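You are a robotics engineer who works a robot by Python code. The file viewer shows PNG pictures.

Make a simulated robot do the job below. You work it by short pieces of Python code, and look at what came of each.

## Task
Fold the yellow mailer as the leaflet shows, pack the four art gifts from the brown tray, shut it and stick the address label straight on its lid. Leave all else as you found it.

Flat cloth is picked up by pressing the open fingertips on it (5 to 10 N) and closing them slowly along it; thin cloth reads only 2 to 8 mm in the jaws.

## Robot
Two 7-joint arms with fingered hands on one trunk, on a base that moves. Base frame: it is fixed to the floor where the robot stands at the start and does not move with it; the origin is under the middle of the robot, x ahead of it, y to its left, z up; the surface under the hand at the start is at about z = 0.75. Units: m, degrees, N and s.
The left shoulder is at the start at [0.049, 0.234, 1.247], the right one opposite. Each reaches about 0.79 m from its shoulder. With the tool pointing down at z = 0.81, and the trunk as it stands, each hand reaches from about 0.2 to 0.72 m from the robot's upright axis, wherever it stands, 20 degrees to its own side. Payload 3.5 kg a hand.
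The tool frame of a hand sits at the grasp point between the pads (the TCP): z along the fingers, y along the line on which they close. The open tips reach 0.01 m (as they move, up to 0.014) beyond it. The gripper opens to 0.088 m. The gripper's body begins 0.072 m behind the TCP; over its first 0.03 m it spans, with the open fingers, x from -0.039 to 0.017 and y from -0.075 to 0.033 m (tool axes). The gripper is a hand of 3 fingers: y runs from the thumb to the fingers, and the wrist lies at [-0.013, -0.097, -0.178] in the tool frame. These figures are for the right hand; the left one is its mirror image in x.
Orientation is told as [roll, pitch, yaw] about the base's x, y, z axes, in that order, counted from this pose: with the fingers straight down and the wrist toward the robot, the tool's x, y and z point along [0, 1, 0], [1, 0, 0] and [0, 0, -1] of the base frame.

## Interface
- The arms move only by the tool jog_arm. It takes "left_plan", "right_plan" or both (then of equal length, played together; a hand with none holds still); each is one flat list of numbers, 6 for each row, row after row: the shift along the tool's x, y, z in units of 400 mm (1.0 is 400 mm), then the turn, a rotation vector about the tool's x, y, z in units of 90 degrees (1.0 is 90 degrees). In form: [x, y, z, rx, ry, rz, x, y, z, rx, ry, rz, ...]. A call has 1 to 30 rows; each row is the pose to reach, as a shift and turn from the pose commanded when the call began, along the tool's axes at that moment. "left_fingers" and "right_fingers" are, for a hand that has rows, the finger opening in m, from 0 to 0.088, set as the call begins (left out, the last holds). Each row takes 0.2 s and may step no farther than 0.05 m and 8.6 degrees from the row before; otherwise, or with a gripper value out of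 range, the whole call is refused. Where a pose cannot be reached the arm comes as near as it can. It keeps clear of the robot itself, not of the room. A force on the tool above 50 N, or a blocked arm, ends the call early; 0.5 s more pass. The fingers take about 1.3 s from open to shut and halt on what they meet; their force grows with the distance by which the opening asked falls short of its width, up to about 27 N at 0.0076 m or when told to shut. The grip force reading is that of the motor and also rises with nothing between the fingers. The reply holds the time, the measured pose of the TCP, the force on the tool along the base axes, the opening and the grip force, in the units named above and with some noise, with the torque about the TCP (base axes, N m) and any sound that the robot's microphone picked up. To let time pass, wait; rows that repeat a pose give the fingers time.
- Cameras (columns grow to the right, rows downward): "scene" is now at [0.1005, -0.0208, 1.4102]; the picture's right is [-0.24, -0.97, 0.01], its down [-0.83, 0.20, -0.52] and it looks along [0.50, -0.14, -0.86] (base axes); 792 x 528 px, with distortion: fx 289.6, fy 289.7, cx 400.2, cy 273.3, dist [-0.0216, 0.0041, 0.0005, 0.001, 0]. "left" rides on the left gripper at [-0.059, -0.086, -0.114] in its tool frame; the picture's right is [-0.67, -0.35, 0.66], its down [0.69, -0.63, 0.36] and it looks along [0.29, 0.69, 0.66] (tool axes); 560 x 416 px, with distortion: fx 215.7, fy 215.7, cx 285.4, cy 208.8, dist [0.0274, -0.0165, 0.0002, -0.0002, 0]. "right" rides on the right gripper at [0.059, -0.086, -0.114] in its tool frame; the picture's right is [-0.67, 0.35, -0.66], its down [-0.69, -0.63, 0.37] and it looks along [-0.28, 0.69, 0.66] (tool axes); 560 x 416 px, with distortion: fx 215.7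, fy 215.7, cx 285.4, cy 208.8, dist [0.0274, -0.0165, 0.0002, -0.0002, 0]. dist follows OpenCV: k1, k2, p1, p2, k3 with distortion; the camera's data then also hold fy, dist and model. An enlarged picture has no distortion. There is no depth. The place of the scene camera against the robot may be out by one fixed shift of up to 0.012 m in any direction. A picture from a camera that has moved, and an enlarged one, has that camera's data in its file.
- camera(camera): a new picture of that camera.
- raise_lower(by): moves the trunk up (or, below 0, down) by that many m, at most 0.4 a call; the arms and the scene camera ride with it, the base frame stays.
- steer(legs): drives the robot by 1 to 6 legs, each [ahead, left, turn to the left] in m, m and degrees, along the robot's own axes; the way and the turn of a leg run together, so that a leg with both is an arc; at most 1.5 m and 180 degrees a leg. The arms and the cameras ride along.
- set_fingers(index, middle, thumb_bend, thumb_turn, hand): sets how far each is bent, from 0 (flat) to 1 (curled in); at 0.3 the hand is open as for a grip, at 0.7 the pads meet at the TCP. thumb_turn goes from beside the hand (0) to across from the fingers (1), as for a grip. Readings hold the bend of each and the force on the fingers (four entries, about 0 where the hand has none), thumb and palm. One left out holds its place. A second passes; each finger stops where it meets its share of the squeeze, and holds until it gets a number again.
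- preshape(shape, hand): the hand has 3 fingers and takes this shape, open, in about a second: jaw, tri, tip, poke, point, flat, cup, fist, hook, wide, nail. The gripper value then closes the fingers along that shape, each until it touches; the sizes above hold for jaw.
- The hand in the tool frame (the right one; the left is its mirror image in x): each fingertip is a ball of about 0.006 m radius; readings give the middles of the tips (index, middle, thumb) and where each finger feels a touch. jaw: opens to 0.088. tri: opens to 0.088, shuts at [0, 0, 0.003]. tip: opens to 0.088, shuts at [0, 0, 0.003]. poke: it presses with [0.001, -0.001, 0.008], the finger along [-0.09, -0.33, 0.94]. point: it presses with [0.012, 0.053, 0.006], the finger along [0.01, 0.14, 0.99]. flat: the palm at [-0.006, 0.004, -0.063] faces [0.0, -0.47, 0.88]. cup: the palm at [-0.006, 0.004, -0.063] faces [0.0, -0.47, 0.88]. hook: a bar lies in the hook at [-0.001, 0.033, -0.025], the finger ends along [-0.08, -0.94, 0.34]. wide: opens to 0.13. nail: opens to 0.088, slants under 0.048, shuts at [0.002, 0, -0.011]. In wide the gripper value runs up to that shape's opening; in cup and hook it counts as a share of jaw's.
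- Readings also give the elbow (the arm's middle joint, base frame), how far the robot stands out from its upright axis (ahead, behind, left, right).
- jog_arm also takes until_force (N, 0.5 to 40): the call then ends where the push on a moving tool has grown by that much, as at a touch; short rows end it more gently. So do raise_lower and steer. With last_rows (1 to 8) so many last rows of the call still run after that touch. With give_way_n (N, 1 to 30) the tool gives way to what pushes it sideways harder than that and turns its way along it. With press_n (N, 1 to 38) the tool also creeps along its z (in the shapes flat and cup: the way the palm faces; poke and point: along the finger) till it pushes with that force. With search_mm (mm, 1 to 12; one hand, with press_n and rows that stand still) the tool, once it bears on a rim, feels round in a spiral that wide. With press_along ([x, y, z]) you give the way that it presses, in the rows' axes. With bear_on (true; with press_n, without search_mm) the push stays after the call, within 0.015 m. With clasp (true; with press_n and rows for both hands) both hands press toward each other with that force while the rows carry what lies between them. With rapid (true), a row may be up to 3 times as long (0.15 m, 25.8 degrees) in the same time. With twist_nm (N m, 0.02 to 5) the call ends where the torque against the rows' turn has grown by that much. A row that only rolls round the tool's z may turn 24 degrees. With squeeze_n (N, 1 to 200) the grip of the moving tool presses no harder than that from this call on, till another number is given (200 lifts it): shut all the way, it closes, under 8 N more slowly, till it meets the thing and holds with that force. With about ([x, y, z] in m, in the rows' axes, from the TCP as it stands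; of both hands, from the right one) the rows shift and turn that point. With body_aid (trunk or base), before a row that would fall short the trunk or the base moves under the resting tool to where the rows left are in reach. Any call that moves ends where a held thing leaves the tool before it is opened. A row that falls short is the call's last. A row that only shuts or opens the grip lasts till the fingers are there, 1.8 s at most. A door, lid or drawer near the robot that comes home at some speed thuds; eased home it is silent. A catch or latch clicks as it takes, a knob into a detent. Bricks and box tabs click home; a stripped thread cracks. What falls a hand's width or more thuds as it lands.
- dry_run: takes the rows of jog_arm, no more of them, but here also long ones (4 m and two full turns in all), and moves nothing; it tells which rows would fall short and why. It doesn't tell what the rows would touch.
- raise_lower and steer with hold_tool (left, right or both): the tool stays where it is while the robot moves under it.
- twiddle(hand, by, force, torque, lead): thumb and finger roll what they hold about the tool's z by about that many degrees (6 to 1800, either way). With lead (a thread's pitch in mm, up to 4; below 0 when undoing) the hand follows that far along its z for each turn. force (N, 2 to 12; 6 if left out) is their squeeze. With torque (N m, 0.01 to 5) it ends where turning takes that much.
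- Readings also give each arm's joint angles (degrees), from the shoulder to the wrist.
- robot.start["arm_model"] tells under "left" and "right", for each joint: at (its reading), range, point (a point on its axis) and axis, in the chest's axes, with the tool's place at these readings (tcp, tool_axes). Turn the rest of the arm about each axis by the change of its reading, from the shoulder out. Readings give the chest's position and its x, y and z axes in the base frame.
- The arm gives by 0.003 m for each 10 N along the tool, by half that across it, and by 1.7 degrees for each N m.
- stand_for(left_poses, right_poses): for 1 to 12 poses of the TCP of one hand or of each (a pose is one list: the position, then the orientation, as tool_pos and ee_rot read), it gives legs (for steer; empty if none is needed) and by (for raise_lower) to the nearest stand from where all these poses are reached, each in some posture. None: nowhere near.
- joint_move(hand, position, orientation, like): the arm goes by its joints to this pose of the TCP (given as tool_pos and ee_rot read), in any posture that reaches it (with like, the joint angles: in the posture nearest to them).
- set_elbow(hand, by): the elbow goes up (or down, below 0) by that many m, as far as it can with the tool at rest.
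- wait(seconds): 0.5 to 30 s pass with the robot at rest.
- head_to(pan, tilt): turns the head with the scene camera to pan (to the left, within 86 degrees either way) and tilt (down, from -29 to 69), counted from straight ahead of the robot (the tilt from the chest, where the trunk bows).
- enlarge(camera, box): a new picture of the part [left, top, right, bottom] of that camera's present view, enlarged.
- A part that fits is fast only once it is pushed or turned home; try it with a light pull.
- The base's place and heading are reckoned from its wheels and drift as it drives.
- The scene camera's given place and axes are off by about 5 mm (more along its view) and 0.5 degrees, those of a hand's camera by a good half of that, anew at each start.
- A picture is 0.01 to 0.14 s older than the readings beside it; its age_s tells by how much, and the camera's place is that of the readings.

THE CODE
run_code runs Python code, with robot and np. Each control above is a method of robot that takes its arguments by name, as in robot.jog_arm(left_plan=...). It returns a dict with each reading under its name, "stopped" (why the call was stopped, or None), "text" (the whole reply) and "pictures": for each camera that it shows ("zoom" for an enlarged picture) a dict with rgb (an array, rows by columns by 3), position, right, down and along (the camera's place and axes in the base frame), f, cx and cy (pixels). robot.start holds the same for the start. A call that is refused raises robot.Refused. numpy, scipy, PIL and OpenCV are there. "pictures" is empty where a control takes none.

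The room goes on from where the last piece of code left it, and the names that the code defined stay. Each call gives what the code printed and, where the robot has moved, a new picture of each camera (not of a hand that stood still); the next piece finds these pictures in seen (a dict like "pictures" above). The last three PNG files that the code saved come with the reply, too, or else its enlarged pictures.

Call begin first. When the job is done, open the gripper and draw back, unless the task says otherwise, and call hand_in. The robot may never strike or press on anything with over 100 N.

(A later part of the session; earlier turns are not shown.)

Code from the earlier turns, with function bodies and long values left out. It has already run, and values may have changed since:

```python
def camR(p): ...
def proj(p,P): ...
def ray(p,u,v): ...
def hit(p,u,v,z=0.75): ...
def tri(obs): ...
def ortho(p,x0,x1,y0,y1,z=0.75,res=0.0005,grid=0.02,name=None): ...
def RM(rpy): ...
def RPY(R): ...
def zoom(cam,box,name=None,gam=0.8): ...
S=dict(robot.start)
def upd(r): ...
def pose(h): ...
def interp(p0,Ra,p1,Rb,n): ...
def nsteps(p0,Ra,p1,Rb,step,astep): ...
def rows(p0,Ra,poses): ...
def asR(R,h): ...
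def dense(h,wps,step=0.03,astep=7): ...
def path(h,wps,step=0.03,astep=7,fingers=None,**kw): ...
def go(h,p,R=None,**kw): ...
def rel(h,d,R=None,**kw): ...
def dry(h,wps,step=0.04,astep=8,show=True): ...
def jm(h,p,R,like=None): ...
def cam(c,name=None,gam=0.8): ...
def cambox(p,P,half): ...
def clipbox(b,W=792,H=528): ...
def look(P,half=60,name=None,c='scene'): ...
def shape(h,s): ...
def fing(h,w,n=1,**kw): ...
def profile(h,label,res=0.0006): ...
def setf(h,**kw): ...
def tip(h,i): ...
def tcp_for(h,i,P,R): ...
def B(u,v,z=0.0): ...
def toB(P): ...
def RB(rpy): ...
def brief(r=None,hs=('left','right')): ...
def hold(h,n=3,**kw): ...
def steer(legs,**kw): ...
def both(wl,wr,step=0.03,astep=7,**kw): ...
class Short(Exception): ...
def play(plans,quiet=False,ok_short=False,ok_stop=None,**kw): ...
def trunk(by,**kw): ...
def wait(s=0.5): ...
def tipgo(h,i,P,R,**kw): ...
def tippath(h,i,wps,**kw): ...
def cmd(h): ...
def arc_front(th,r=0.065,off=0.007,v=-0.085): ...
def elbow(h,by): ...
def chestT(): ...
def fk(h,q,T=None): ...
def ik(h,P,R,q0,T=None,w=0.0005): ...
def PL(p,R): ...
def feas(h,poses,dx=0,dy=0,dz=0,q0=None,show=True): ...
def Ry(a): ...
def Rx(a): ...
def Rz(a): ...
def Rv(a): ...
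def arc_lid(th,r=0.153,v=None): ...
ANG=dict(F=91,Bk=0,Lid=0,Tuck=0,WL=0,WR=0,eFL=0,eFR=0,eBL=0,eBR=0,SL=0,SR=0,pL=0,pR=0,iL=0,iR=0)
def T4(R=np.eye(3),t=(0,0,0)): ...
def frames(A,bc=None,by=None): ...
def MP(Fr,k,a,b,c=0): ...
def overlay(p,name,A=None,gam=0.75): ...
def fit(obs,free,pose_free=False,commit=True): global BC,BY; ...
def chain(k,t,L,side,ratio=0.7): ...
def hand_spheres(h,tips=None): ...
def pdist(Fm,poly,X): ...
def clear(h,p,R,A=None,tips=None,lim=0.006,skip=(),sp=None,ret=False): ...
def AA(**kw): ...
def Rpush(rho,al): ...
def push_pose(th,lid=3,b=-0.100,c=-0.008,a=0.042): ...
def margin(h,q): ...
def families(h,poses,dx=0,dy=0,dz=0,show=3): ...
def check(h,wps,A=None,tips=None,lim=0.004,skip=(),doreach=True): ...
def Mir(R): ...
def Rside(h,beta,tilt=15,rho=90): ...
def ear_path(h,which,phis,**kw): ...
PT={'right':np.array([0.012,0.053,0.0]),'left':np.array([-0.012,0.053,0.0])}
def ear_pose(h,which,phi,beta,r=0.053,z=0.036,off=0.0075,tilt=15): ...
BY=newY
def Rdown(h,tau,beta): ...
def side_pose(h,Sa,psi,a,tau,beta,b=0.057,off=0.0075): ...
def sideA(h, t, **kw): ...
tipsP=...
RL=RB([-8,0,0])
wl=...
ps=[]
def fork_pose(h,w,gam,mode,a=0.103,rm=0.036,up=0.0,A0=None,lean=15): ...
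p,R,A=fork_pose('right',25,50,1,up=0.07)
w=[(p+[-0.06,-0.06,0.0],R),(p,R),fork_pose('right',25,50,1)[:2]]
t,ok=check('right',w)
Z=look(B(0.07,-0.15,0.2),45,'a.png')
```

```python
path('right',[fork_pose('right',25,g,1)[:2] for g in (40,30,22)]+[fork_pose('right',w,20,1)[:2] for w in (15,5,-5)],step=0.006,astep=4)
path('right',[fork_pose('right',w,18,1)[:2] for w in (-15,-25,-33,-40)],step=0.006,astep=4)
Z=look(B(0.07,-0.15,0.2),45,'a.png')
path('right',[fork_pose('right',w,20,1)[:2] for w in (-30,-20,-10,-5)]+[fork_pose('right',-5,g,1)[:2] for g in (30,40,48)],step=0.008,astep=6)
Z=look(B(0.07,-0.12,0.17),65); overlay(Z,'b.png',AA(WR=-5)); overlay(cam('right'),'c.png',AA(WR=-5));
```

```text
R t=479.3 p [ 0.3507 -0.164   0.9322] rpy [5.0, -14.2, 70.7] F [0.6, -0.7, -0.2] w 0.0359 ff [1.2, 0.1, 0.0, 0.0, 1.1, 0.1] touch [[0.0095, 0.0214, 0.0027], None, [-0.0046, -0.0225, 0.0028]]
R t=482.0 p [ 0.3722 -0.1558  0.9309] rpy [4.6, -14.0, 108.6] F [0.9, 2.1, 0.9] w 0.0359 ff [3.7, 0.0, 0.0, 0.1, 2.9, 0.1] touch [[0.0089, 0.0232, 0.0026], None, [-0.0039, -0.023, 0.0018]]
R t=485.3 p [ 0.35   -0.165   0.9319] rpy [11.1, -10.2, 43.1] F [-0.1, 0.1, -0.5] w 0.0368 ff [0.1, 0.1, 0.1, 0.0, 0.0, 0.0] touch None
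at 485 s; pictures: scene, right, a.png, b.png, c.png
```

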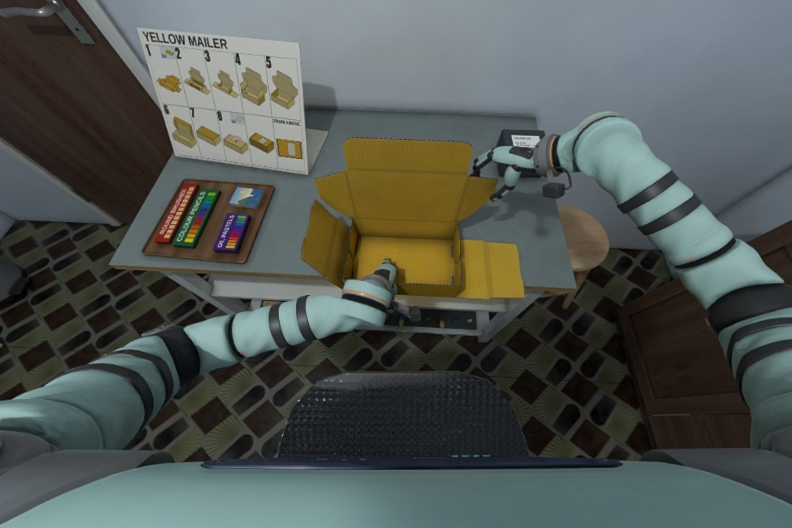

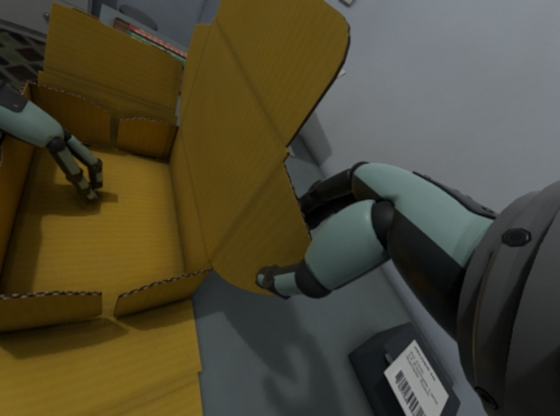

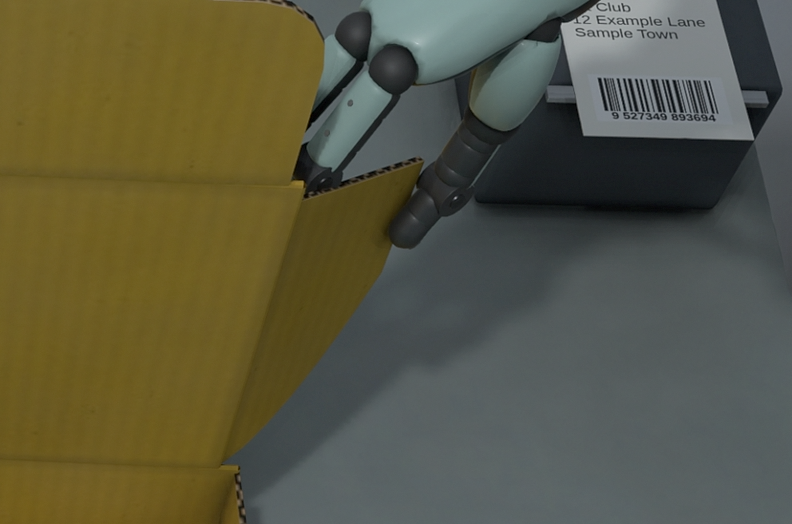

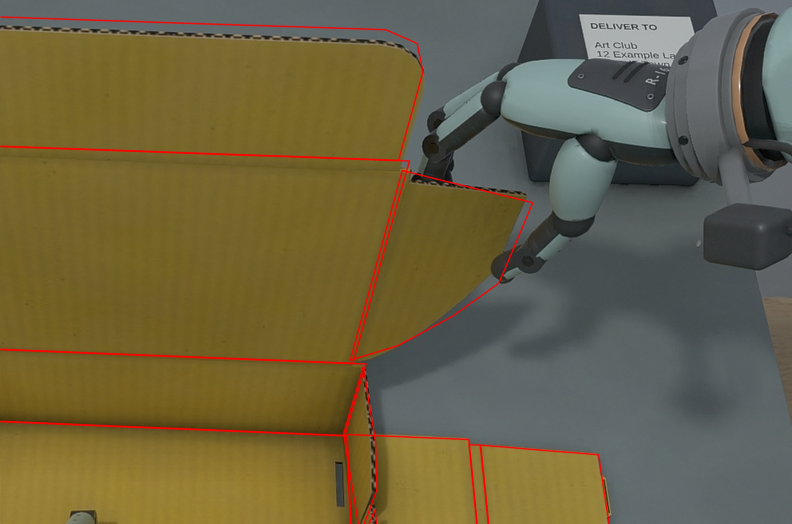

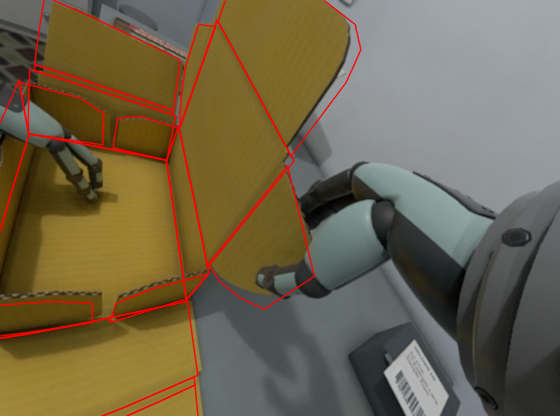

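```python
ANG.update(WR=-13,Bk=91.2)
p,R,A=fork_pose('right',-12,48,1)
path('right',[(p,R),(p+[0.022,0,0],R),(p+[0.004,0,0],R),(p+[0.004,0,0.075],R),(p+[-0.08,-0.12,0.06],R)],step=0.012)
Z=look(B(0.02,0,0.1),120); overlay(Z,'a.png')
shape('right','point')
ps=[]
p,R,A=sideA('right',0,off=0.018); pre=[(p+[-0.035,-0.02,0.0],R),(p+[-0.002,0,0],R)]
for q,Q in pre: print(clear('right',q,Q,A,tipsP['right'],lim=0.01)); ps.append((q,Q))
for t in(0,15,30,50,70,90,120,150,180,205):
    p,R,A=sideA('right',t); ps.append((p,R))
F_=families('right',ps); print(S['right_joint angles'])
```

```text
R t=490.7 p [ 0.2719 -0.2856  0.9928] rpy [10.3, -10.8, 50.3] F [0.2, -0.2, -1.0] w 0.0368 ff [0.1, 0.1, 0.0, 0.0, 0.0, 0.0] touch None
point [0.27, 0.96, 0.97, 0.6] [[0.0112, 0.0541, 0.0003], [-0.0083, -0.007, -0.0422], [0.0162, 0.0293, -0.0232]] 0.0
{}
{'iR:index1': 9, 'iR:index2': 1, 'iR:index3': 3}
fam err 0.0074 margin 9 jump 37 [ 21.  30. -81.  11.  -8. 130. -21.] [ 102.   42. -138.  104.   35.    3.   52.]
fam err 0.0074 margin 9 jump 37 [ 20.  30. -67.  11. -20. 129. -19.] [ 102.   42. -137.  104.   27.    3.   60.]
fam err 0.0075 margin 9 jump 36 [  18.   21.   40.   11.  152. -136.  -93.] [  19.    2.   -2.  103.   78. -129.  -14.]
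[21.6, 69.1, -9.3, 108.2, 122.0, -73.4, -4.3]
at 492 s; pictures: scene, right, a.png
```

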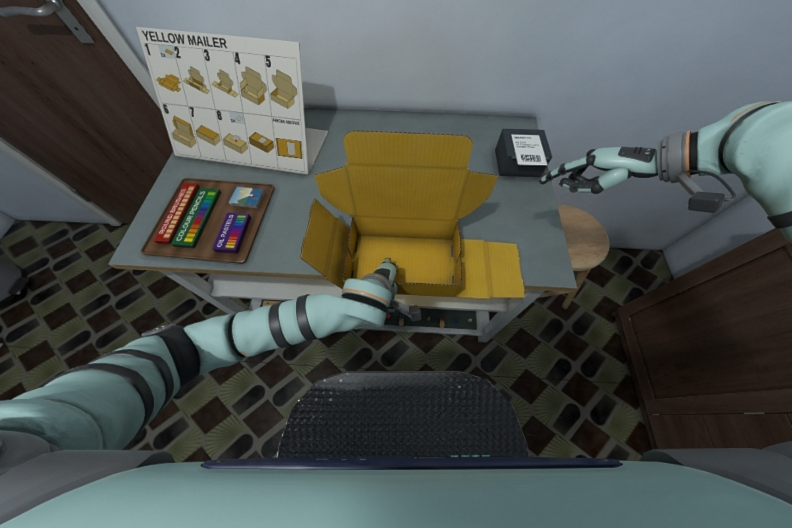

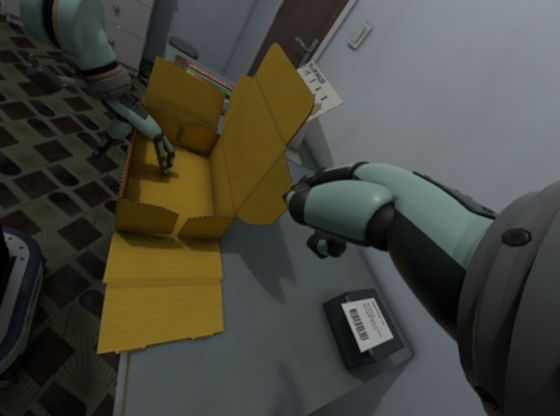

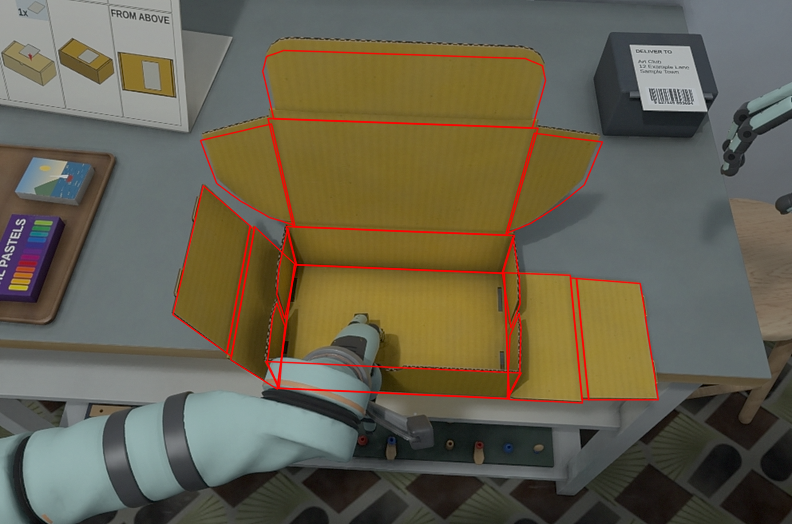

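```python
ANG.update(Bk=89.3)
def sideA(h,t,tau0=13,**kw):
    Sa=min(t,90); psi=np.interp(t,[0,20,90,270],[0,8,8,180]) if t<=90 else 8+(t-90)
    a=np.interp(t,[0,10,40],[-0.060,-0.060,-0.035]); tau=np.interp(t,[0,15,45,90,135,180,215],[tau0,5,3,12,35,58,80]); beta=np.interp(t,[0,30,90],[-35,-35,-8])
    return side_pose(h,Sa,psi,a,tau,beta,**kw)
ps=[]
p,R,A=sideA('right',0,off=0.021); pre=[(p+[-0.035,-0.02,0.0],R),(p+[-0.002,0,0],R)]
for q,Q in pre: print(clear('right',q,Q,A,tipsP['right'],lim=0.01)); ps.append((q,Q))
for t in(0,15,30,50,70,90,120,150,180,205):
    p,R,A=sideA('right',t); ps.append((p,R))
F_=families('right',ps,show=5)
feas('right',ps,q0=[0,28,2,55,-71,111,12]);
```

```text
{}
{'iR:index1': 5, 'iR:index2': -1, 'iR:index3': 3}
fam err 0.0000 margin 21 jump 21 [  1.  28.  -0.  46. -72.  98.  18.] [  32.   38.  -38.  104. -143.   86.  122.]
fam err 0.0000 margin 18 jump 18 [   4.   15.   35.   46.  142. -116.  -86.] [  21.   14.  -13.  103.   82. -117.  -11.]
fam err 0.0000 margin 15 jump 18 [   3.   17.   30.   46.  145. -113.  -89.] [  22.   18.  -17.  103.   83. -112.  -10.]
fam err 0.0000 margin 12 jump 27 [  9.  46. -51.  47. -17.  90.   1.] [ 101.   43. -135.  104.  -23.    3.  108.]
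fam err 0.0000 margin 10 jump 25 [ 18.  50. -78.  47.   4.  95. -10.] [ 102.   42. -137.  104.   22.    3.   64.]
    right [ 0.156 -0.323  0.687] err 0.0000 0.0 [  1.  28.   2.  46. -74.  99.  18.] elb [-0.13 -0.38  0.92] wr [ 0.04 -0.49  0.72]
    right [ 0.189 -0.303  0.687] err 0.0000 0.0 [  5.  26.   2.  45. -75.  95.  20.] elb [-0.1  -0.37  0.92] wr [ 0.08 -0.47  0.72]
    right [ 0.191 -0.303  0.701] err 0.0000 0.0 [  2.  26.   3.  51. -75.  92.  25.] elb [-0.12 -0.37  0.92] wr [ 0.08 -0.47  0.73]
    right [ 0.199 -0.294  0.74 ] err 0.0000 0.0 [  1.  25.   4.  56. -72.  96.  25.] elb [-0.12 -0.37  0.92] wr [ 0.08 -0.46  0.74]
    right [ 0.213 -0.28   0.776] err 0.0000 0.0 [ -1.  24.   6.  68. -71.  89.  35.] elb [-0.14 -0.37  0.91] wr [ 0.1  -0.45  0.77]
    right [ 0.227 -0.249  0.813] err 0.0000 0.0 [  2.  26.   3.  73. -73.  89.  43.] elb [-0.12 -0.38  0.92] wr [ 0.14 -0.43  0.81]
    right [ 0.233 -0.209  0.839] err 0.0000 0.0 [  5.  28.  -2.  80. -78.  87.  53.] elb [-0.1  -0.38  0.92] wr [ 0.18 -0.4   0.85]
    right [ 0.239 -0.163  0.849] err 0.0000 0.0 [ 11.  29.  -8.  82. -82.  87.  58.] elb [-0.07 -0.38  0.93] wr [ 0.21 -0.36  0.87]
    right [ 0.239 -0.143  0.851] err 0.0000 0.0 [ 12.  32. -12.  94. -97.  77.  79.] elb [-0.07 -0.39  0.93] wr [ 0.22 -0.33  0.93]
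    right [ 0.239 -0.127  0.841] err 0.0000 0.0 [  16.   35.  -19.  101. -113.   74.   97.] elb [-0.04 -0.4   0.95] wr [ 0.22 -0.29  0.96]
    right [ 0.238 -0.123  0.824] err 0.0000 0.0 [  23.   36.  -27.  104. -130.   78.  111.] elb [-0.01 -0.4   0.96] wr [ 0.23 -0.24  0.99]
    right [ 0.238 -0.127  0.813] err 0.0000 0.0 [  31.   38.  -37.  104. -144.   88.  121.] elb [ 0.03 -0.4   0.98] wr [ 0.24 -0.2   1.  ]
at 492 s; pictures: none, as the robot has not moved
```

```python
w=[([0.17,-0.34,0.92],pre[0][1]),([0.14,-0.34,0.78],pre[0][1]),([0.14,-0.33,0.69],pre[0][1])]+pre[:1]
t,ok=check('right',w+pre[1:]+[sideA('right',t)[:2] for t in (15,50,90,150,205)],tips=tipsP['right'],skip=('iR',))
assert ok
path('right',w,step=0.025)
go('right',pre[1][0]+[-0.002,0,0],pre[1][1],step=0.006,until_force=3)
zoom('right',[120,60,440,300],'b.png',0.6);
Z=look(B(-0.05,-0.25,0.0),50,'c.png')
```

```text
check right {} every row is in reach
R t=496.4 p [ 0.1551 -0.3224  0.6863] rpy [0.7, -53.3, 51.5] F [0.2, -0.3, -0.7] w 0.0 ff [0.0, 0.0, 0.0, 0.0, 0.0, 0.0] touch None
R t=498.3 p [ 0.1872 -0.3024  0.6893] rpy [0.1, -53.3, 52.0] F [-0.1, 0.1, -0.1] w 0.0 ff [0.0, 0.1, 0.0, 0.1, 0.0, 0.0] touch None
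at 498 s; pictures: scene, right, b.png, c.png
```

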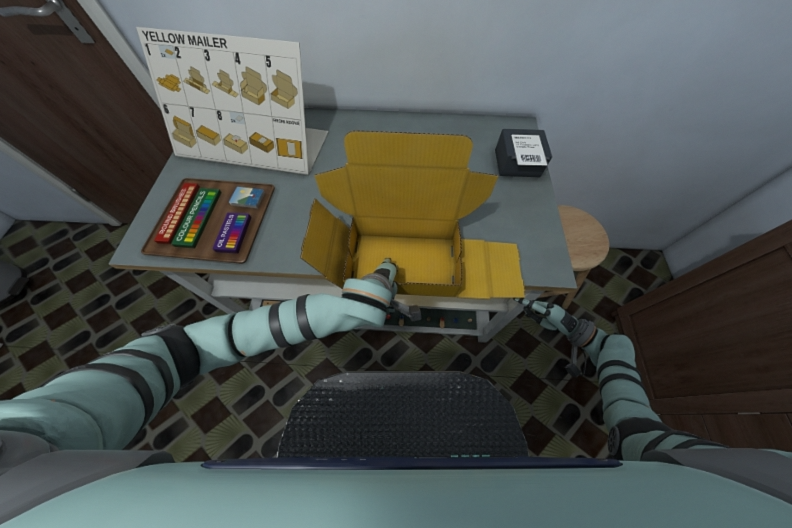

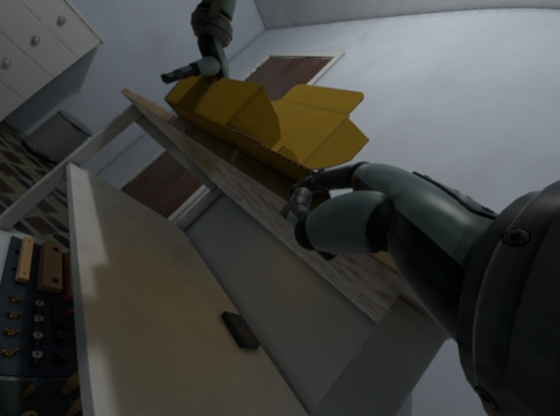

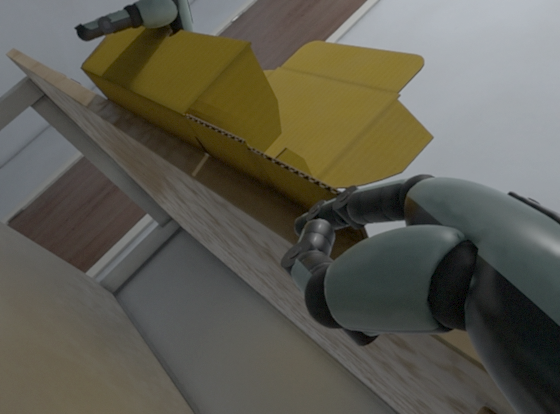

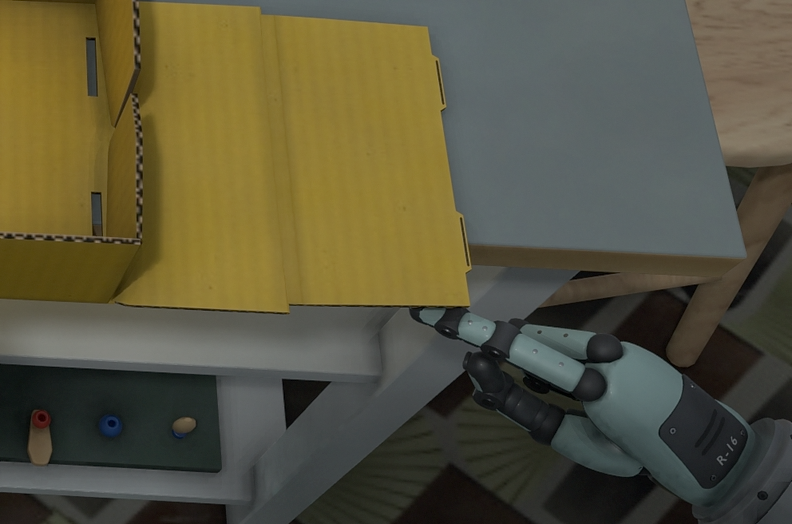

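```python
rel('right',[0.007,0,0],step=0.004,until_force=3)
def sideA(h,t,tau0=13,**kw):
    Sa=min(t,90); psi=np.interp(t,[0,20,90,270],[0,8,8,180]) if t<=90 else 8+(t-90)
    a=np.interp(t,[0,10,40,90,140],[-0.056,-0.056,-0.035,-0.03,-0.01]); tau=np.interp(t,[0,15,45,90,135,180,215],[tau0,5,3,12,35,58,80]); beta=np.interp(t,[0,30,90],[-35,-35,-8])
    return side_pose(h,Sa,psi,a,tau,beta,**kw)
for ts in((0,4,8,12,16,20),(25,30,35,40,45,50),(56,62,68,74,80),(84,88,92,96)):
    path('right',[sideA('right',t)[:2] for t in ts],step=0.008)
    print('   L',S['left_tool_pos'],S['left_force'])
Z=look(B(0,-0.12,0.08),55,'a.png'); overlay(Z,'b.png',sideA('right',96)[2]);
```

```text
R t=499.2 p [ 0.1944 -0.3014  0.6878] rpy [0.1, -53.3, 52.0] F [0.0, -0.3, 0.2] w 0.0 ff [0.0, 0.2, 0.0, 0.0, 0.0, 0.1] touch None
R t=502.1 p [ 0.2051 -0.291   0.7549] rpy [-0.7, -61.4, 52.3] F [-0.6, -0.5, -0.8] w 0.0809 ff [0.8, 0.0, 0.0, 0.1, 0.0, 0.0] touch [[0.0162, 0.0575, -0.0027], None, None]
   L [0.2086, 0.0171, 0.7618] [0.3, 1.5, 14.3]
R t=505.0 p [ 0.2282 -0.25    0.812 ] rpy [0.4, -62.8, 60.4] F [-0.8, -0.9, -1.5] w 0.0809 ff [0.9, 0.1, 0.0, 0.1, 0.1, 0.0] touch [[0.0153, 0.056, 0.0038], None, None]
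   L [0.2087, 0.0172, 0.7614] [-1.2, 0.7, 13.2]
R t=507.7 p [ 0.2394 -0.1865  0.8465] rpy [-0.7, -56.2, 75.4] F [0.6, -0.9, -0.5] w 0.0001 ff [0.6, 0.1, 0.0, 0.1, 0.0, 0.1] touch [[0.0147, 0.0562, 0.0038], None, None]
   L [0.2086, 0.0171, 0.7619] [-1.9, 1.8, 14.4]
R t=509.2 p [ 0.2464 -0.1595  0.8506] rpy [0.8, -51.8, 78.5] F [-0.8, -0.1, 0.5] w 0.0807 ff [0.8, 0.0, 0.0, 0.0, 0.0, 0.1] touch [[0.0153, 0.0568, 0.0042], None, None]
   L [0.2088, 0.0172, 0.7616] [-1.8, 1.4, 14.0]
at 509 s; pictures: scene, right, a.png, b.png
```

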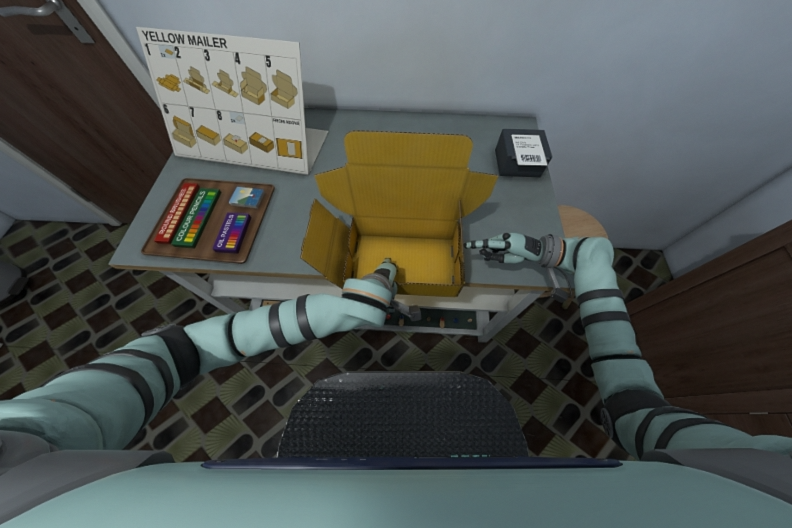

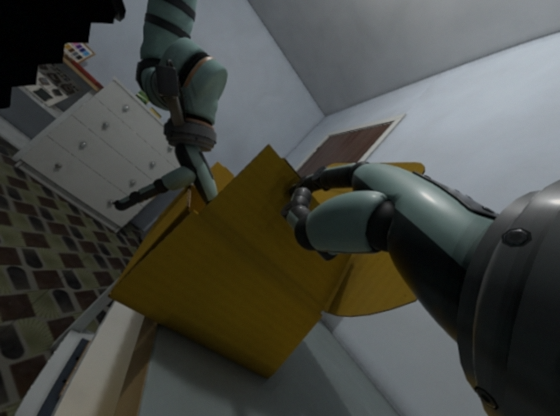

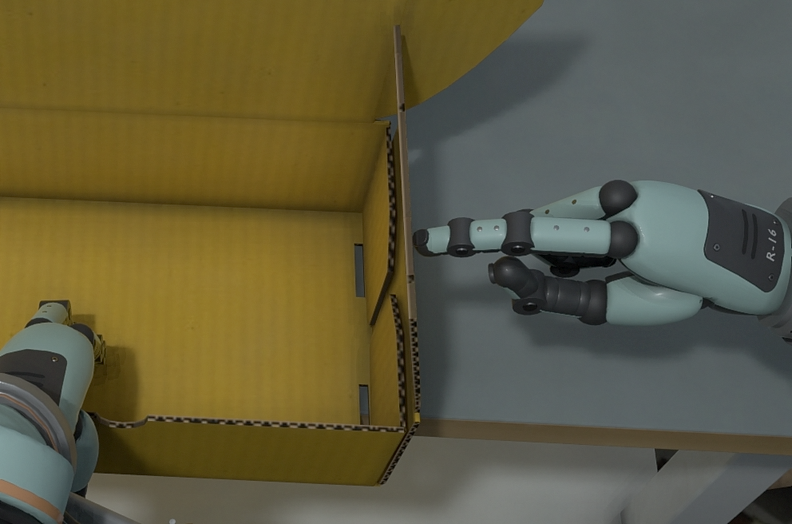

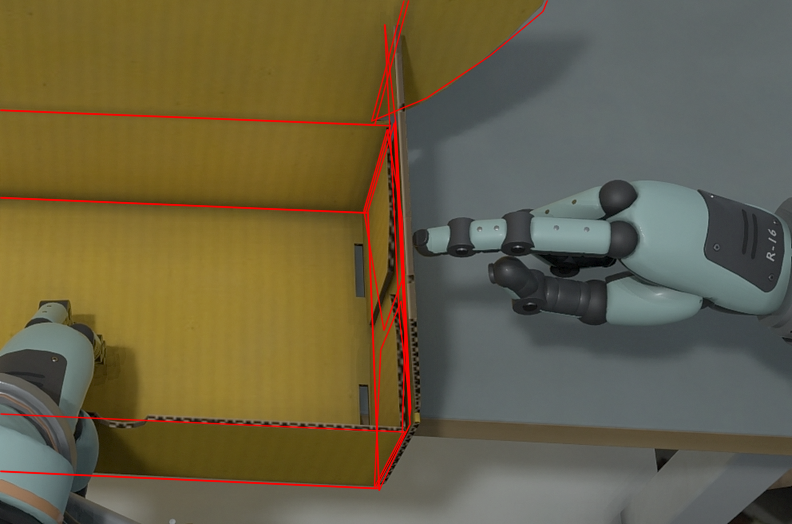

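```python
for ts in((102,108,114,120,126,132),(138,144,150,156,162),(168,174,180)):
    path('right',[sideA('right',t)[:2] for t in ts],step=0.007)
    print('   L',S['left_tool_pos'],S['left_force'])
Z=look(B(0,-0.09,0.07),55,'a.png'); overlay(Z,'b.png',sideA('right',180)[2]);
look(B(-0.07,-0.11,0.06),70,'c.png','left');
```

```text
R t=510.9 p [ 0.2617 -0.1371  0.8494] rpy [-0.2, -32.9, 78.8] F [-1.5, -1.6, 1.2] w 0.0 ff [2.2, 0.0, 0.1, 0.0, 0.0, 0.0] touch [[0.0147, 0.0586, 0.0036], None, None]
   L [0.2084, 0.017, 0.7619] [-2.1, 0.5, 15.6]
R t=512.4 p [ 0.2639 -0.1239  0.8334] rpy [0.0, -17.6, 79.1] F [-0.3, -0.2, 1.7] w 0.0807 ff [2.0, 0.0, 0.0, 0.1, 0.1, 0.0] touch [[0.0118, 0.0527, 0.0042], None, None]
   L [0.2089, 0.0173, 0.7615] [-0.8, 0.1, 13.4]
R t=513.5 p [ 0.2626 -0.1253  0.8256] rpy [-0.4, -8.3, 79.0] F [0.3, 0.3, 2.6] w 0.0001 ff [1.9, 0.0, 0.0, 0.0, 0.0, 0.0] touch [[0.0106, 0.0528, 0.0051], None, None]
   L [0.2086, 0.0171, 0.7617] [-0.8, 0.1, 14.1]
at 514 s; pictures: scene, right, a.png, b.png, c.png
```

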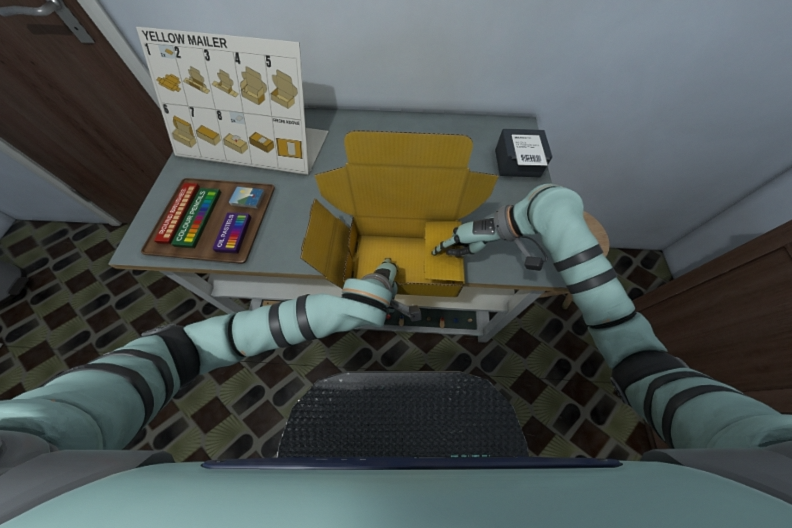

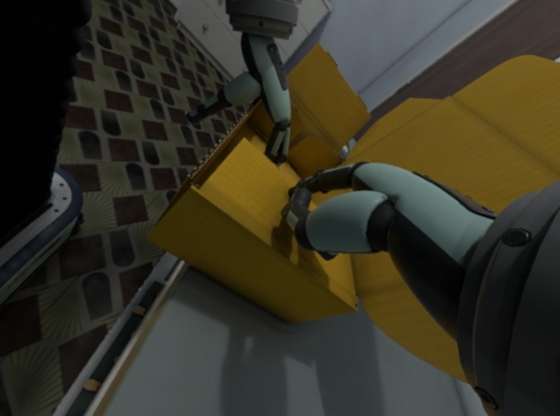

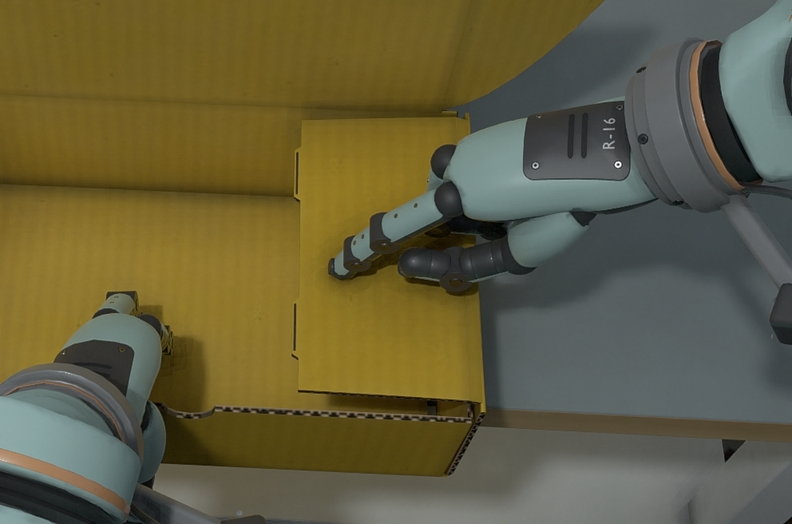

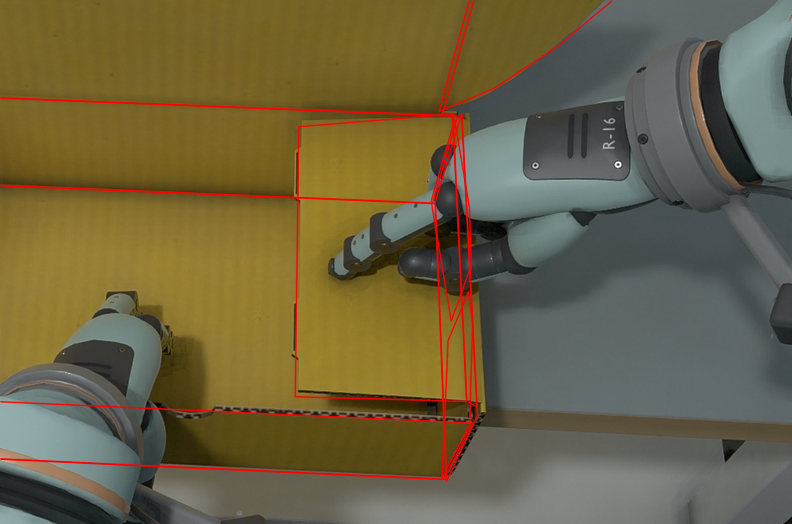

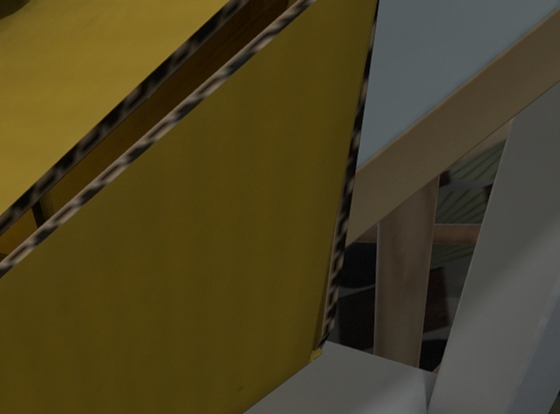

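```python
def pinch_pose(h,psi,b=0.054,off=0.0075,toff=0.0078,zt=None,a=0.0,wide=None,pitch=None):
    s,n=(-1,'R') if h=='right' else (1,'L'); A=AA(**{'S'+n:90,'p'+n:psi/2,'i'+n:psi/2}); Fr=frames(A)
    f=toB(MP(Fr,'i'+n,a,s*b,-off))
    pt=np.interp(psi,[60,100,125,180],[0,0,3,0]) if pitch is None else pitch
    R=RB([0,pt,-s*90]); yd=Rz(-BY)@R[:,1]
    D=(abs(s*(0.1235+toff)-f[1]))/abs(yd[1]); w=D-0.012
    if wide is not None: w=wide
    w=min(w,0.088)
    P=B(*f)-R@np.array([-0.002 if h=='right' else 0.002,w/2+0.006,0.003])
    return P,R,A,w
def jawtips(h,w):
    m=1 if h=='right' else -1
    return [[m*0.005,w/2+0.006,0.003],[-m*0.009,w/2+0.006,0.003],[0,-w/2-0.006,0.002]]
for psi,wide in((72,0.088),(90,0.088),(110,0.075),(120,None),(140,None),(160,None),(180,None)):
    p,R,A,w=pinch_pose('right',psi,wide=wide); print(psi,round(w,4),toB(p),clear('right',p,R,A,jawtips('right',w),lim=0.004))
A=AA(SR=90,pR=37,iR=37)
P=MP(frames(A),'iR',-0.005,-0.056,-0.0075); R=Rdown('right',66,0)
path('right',[sideA('right',174)[:2],(P-R@PT['right'],R)],step=0.007,astep=3)
Z=look(B(0,-0.09,0.07),55); overlay(Z,'b.png',A);
```

```text
72 0.088 [-0.002  -0.1203  0.1105] {'iR:indextip': 1, 'iR:middletip': 1}
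90 0.088 [-0.002  -0.1146  0.0934] {'iR:indextip': 0, 'iR:middletip': 0}
110 0.075 [-0.002  -0.1079  0.0745] {'iR:indextip': 0, 'iR:middletip': 0}
120 0.0524 [-0.002  -0.099   0.0653] {'eFR:thumbtip': 3, 'SR:thumbtip': 1, 'iR:indextip': 0, 'iR:middletip': 0}
140 0.0429 [-0.002  -0.1038  0.0479] {'eFR:thumbtip': 1, 'eBR:thumbtip': 2, 'SR:thumbtip': 1, 'iR:indextip': 0, 'iR:middletip': 0}
160 0.0282 [-0.002  -0.1111  0.0344] {'eFR:thumbtip': 1, 'eBR:thumbtip': 2, 'SR:thumbtip': 1, 'iR:indextip': 0, 'iR:middletip': 0}
180 0.0103 [-0.002  -0.1202  0.027 ] {'eFR:thumbtip': 0, 'eBR:thumbtip': 2, 'SR:thumbtip': 1, 'iR:indextip': 0, 'iR:middletip': 0}
R t=515.6 p [ 0.2768 -0.1307  0.8545] rpy [0.3, -0.4, 86.9] F [-0.2, -0.7, 1.4] w 0.0806 ff [0.6, 0.0, 0.0, 0.0, 0.0, 0.1] touch [[0.0078, 0.0558, 0.0051], None, None]
at 516 s; pictures: scene, right, b.png
```

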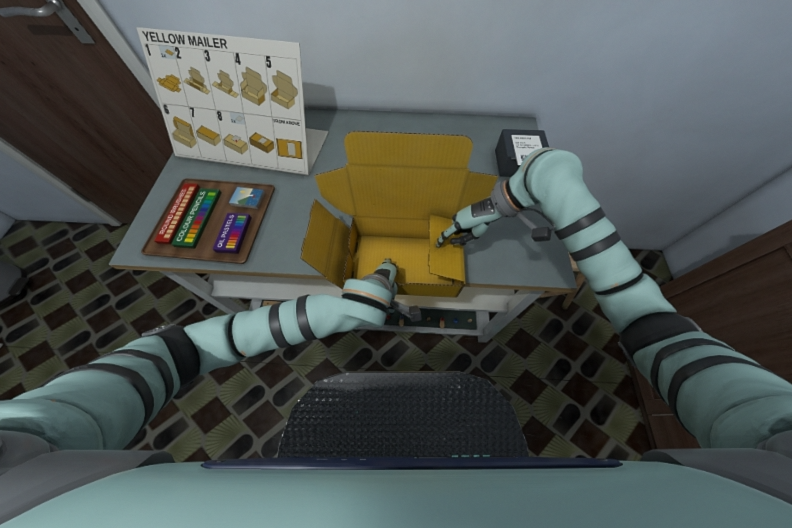

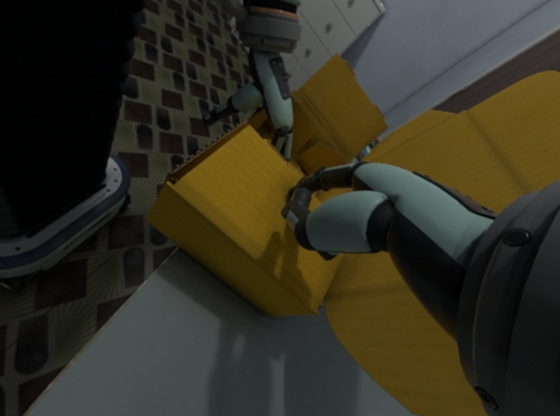

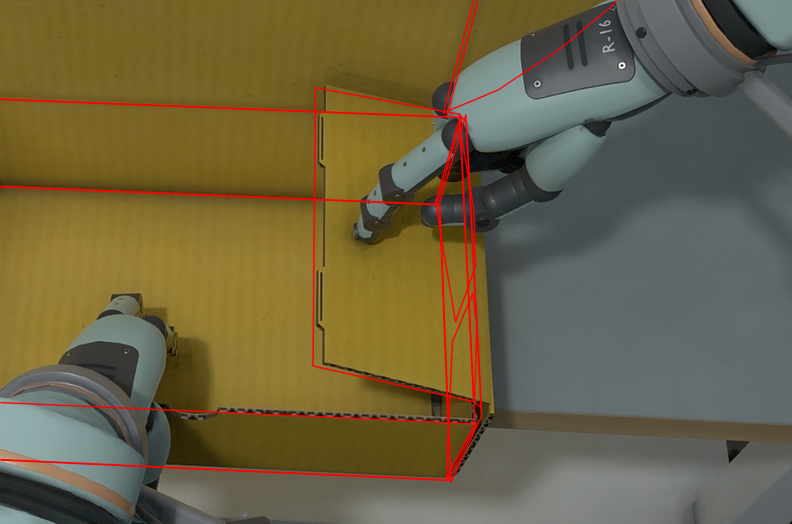

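```python
shape('right','jaw'); fing('right',0.088,squeeze_n=200)
path('right',[pinch_pose('right',ps_,wide=0.088)[:2] for ps_ in (76,84,92,100,108)],step=0.006)
p,R,A,w=pinch_pose('right',112,wide=0.075); go('right',p,R,fingers=w,step=0.02)
Z=look(B(0,-0.09,0.07),55,'a.png'); overlay(Z,'b.png',A);
```

```text
jaw [0.29, 0.37, 0.33, 0.96] [[0.0049, 0.0511, 0.0025], [-0.0088, 0.0417, 0.0042], [0.0012, -0.0462, 0.0025]] 0.079
R t=517.6 p [ 0.2769 -0.1304  0.8548] rpy [0.3, -0.5, 86.8] F [-0.2, 0.4, 0.8] w 0.0821 ff [0.0, 1.0, 0.1, 0.1, 0.0, 0.1] touch [None, [-0.0076, 0.0553, 0.0097], None]
R t=520.5 p [ 0.266  -0.1225  0.8253] rpy [0.2, 1.3, 87.4] F [0.5, 0.0, 1.2] w 0.0821 ff [0.1, 1.7, 0.0, 0.0, 0.0, 0.1] touch [None, [-0.0093, 0.0528, 0.0085], None]
R t=521.6 p [ 0.2659 -0.1192  0.8247] rpy [0.2, 1.1, 87.0] F [-1.1, 0.8, 1.0] w 0.0747 ff [0.7, 0.9, 0.0, 0.0, 0.0, 0.1] touch [[0.005, 0.0415, 0.0082], [-0.0088, 0.0473, 0.0094], None]
at 522 s; pictures: scene, right, a.png, b.png
```

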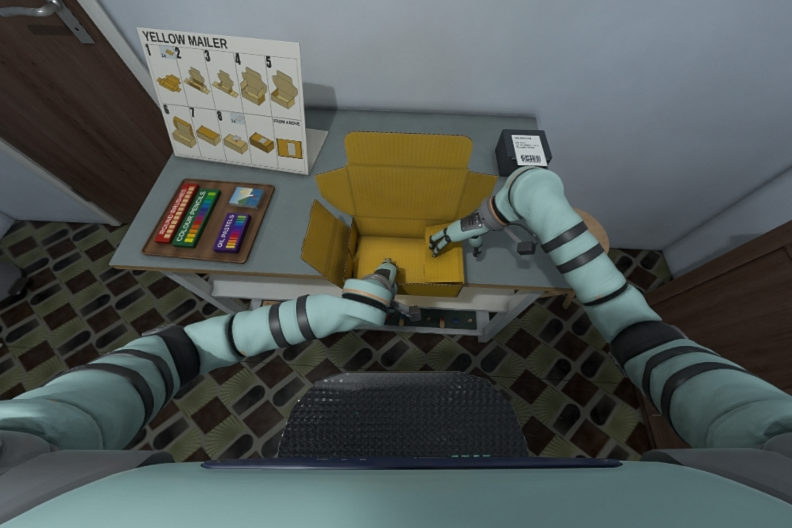

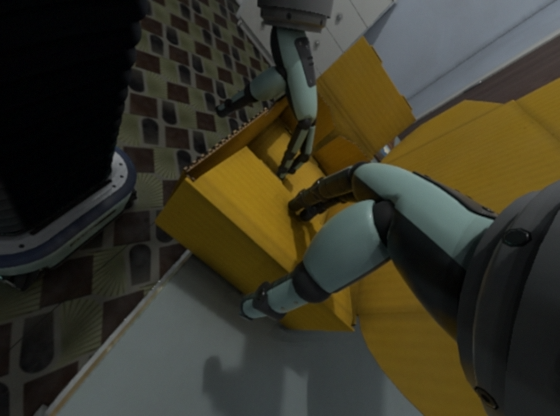

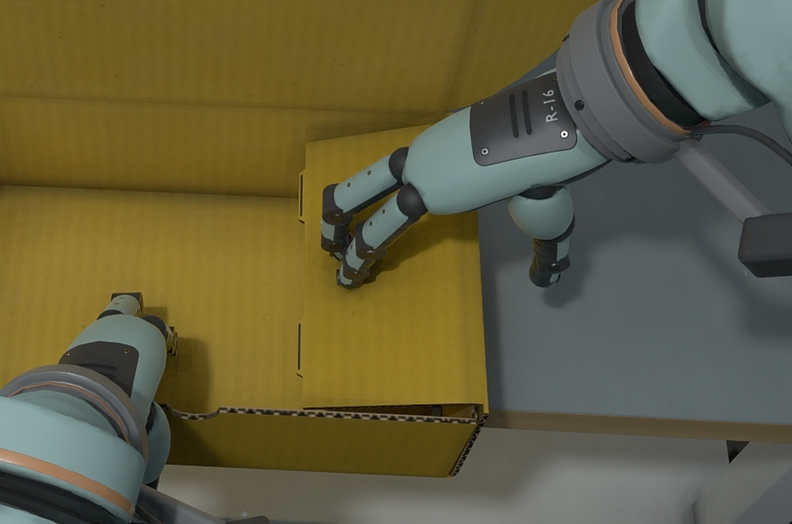

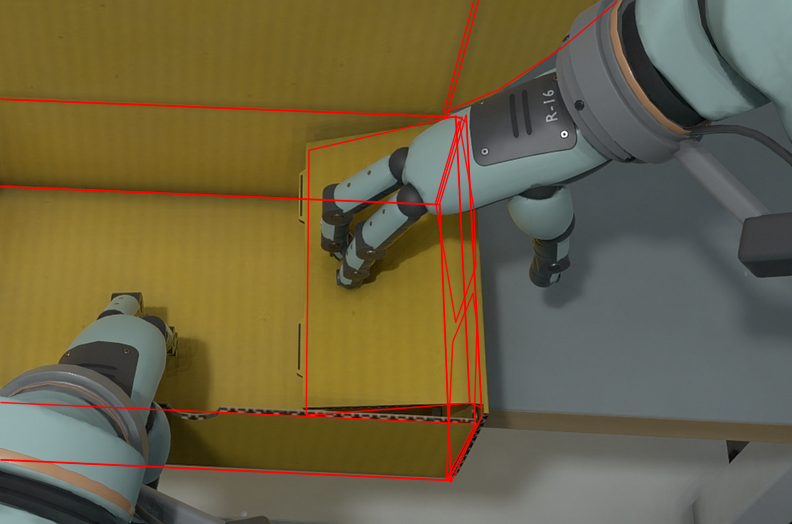

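```python
def pstep(h,psi,**kw):
    p,R,A,w=pinch_pose(h,psi,**kw); r=go(h,p,R,fingers=float(w),step=0.006); return A
A=pstep('right',118,wide=0.064)
for psi in (125,135,145):
    A=pstep('right',psi,toff=0.0088)
Z=look(B(0,-0.09,0.05),50,'a.png'); overlay(Z,'b.png',A);
```

```text
R t=522.6 p [ 0.2691 -0.1124  0.8171] rpy [-0.3, 2.4, 87.0] F [0.3, 0.7, 1.3] w 0.0639 ff [0.3, 1.1, 0.1, 0.1, 0.0, 0.0] touch [[0.0056, 0.0353, 0.0078], [-0.0084, 0.0389, 0.0103], None]
R t=523.5 p [ 0.2681 -0.1119  0.8112] rpy [0.2, 3.1, 86.9] F [0.4, -2.9, 1.2] w 0.0412 ff [2.9, 0.0, 0.0, 0.1, 6.0, 0.0] touch [[0.0069, 0.0237, 0.0085], None, [0.0002, -0.0204, 0.0025]]
R t=524.7 p [ 0.2661 -0.1122  0.802 ] rpy [-0.3, 2.4, 87.0] F [0.1, 0.3, 2.6] w 0.0466 ff [0.5, 1.4, 0.0, 0.0, 0.0, 0.0] touch [[0.006, 0.0256, 0.0062], [-0.0095, 0.0296, 0.0099], None]
R t=525.7 p [ 0.2667 -0.1149  0.7926] rpy [0.2, 1.7, 87.0] F [-0.8, 1.2, 1.5] w 0.0374 ff [2.1, 0.8, 0.1, 0.0, 2.6, 0.0] touch [[0.0046, 0.0217, 0.0056], [-0.0085, 0.0227, 0.0081], [0.0002, -0.0189, 0.0019]]
at 526 s; pictures: scene, right, a.png, b.png
```

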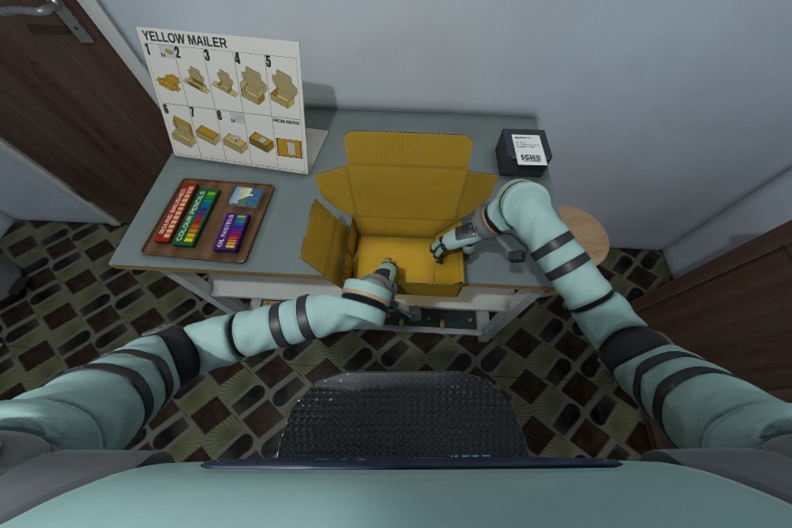

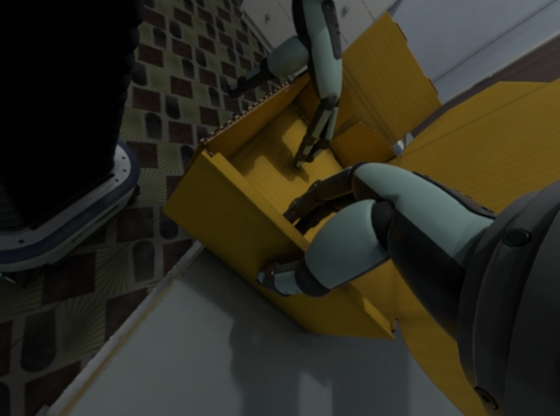

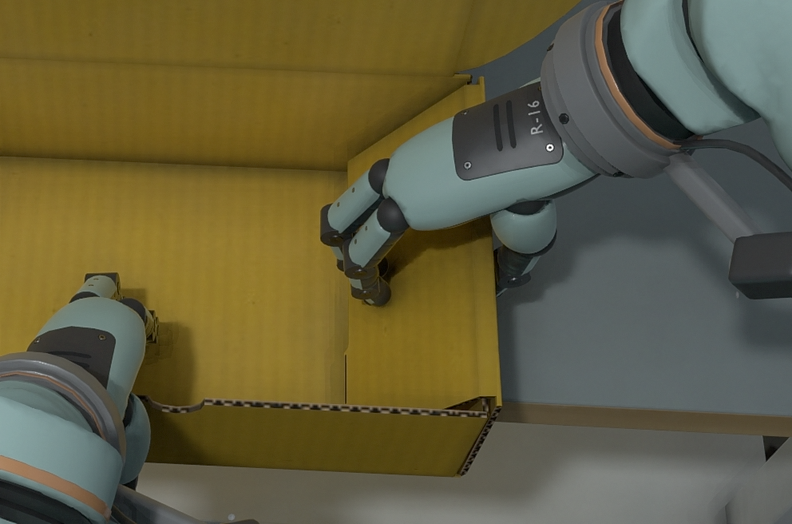

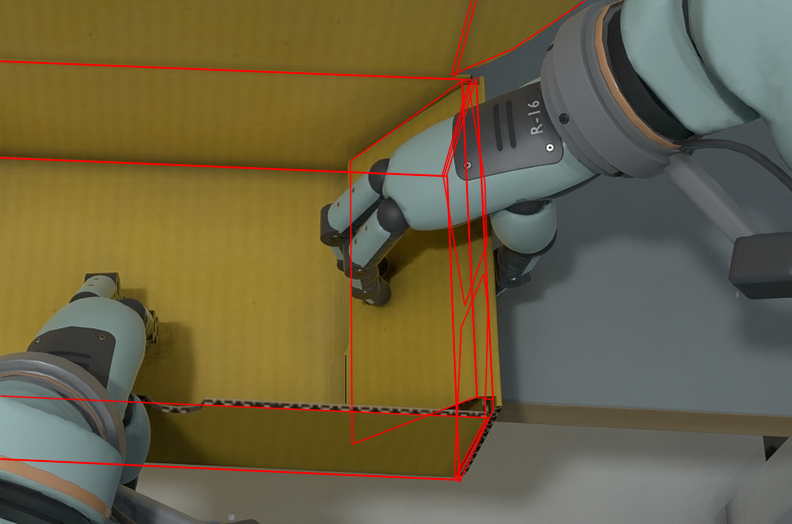

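```python
for psi in (154,163,171):
    A=pstep('right',psi,toff=0.0085)
Z=look(B(0,-0.10,0.04),45,'a.png')
p,R,A,w=pinch_pose('right',180,toff=0.0085); go('right',p,R,fingers=float(w),step=0.004)
Z=look(B(0,-0.10,0.04),45,'b.png')
```

```text
R t=526.9 p [ 0.2675 -0.1186  0.7889] rpy [-0.2, 1.8, 87.0] F [-1.0, -0.3, 2.4] w 0.0314 ff [1.6, 0.5, 0.0, 0.0, 1.7, 0.1] touch [[0.0047, 0.0181, 0.005], [-0.009, 0.018, 0.0046], [-0.001, -0.015, 0.0028]]
R t=527.9 p [ 0.2675 -0.1229  0.7857] rpy [-0.3, 0.6, 86.9] F [0.4, -1.1, 7.1] w 0.0254 ff [5.4, 2.7, 0.0, 0.0, 9.1, 0.0] touch [[0.0046, 0.0139, 0.0036], [-0.0088, 0.0134, 0.0027], [-0.0003, -0.0096, 0.0013]]
R t=528.8 p [ 0.2671 -0.1233  0.7834] rpy [0.0, 0.1, 86.9] F [0.6, 4.0, 16.7] w 0.0235 ff [15.4, 7.9, 0.0, 0.0, 17.6, 0.1] touch [[0.0043, 0.0133, 0.0036], [-0.0104, 0.015, 0.0046], [-0.0006, -0.0101, 0.0006]]
R t=529.8 p [ 0.2666 -0.1265  0.7827] rpy [-0.2, -0.8, 86.9] F [2.8, 12.4, 28.8] w 0.0239 ff [24.2, 14.3, 0.0, 0.0, 21.3, 0.1] touch [[0.0049, 0.0161, 0.0033], [-0.0112, 0.0167, 0.006], [0.0002, -0.0083, -0.0005]]
at 530 s; pictures: scene, right, a.png, b.png
```

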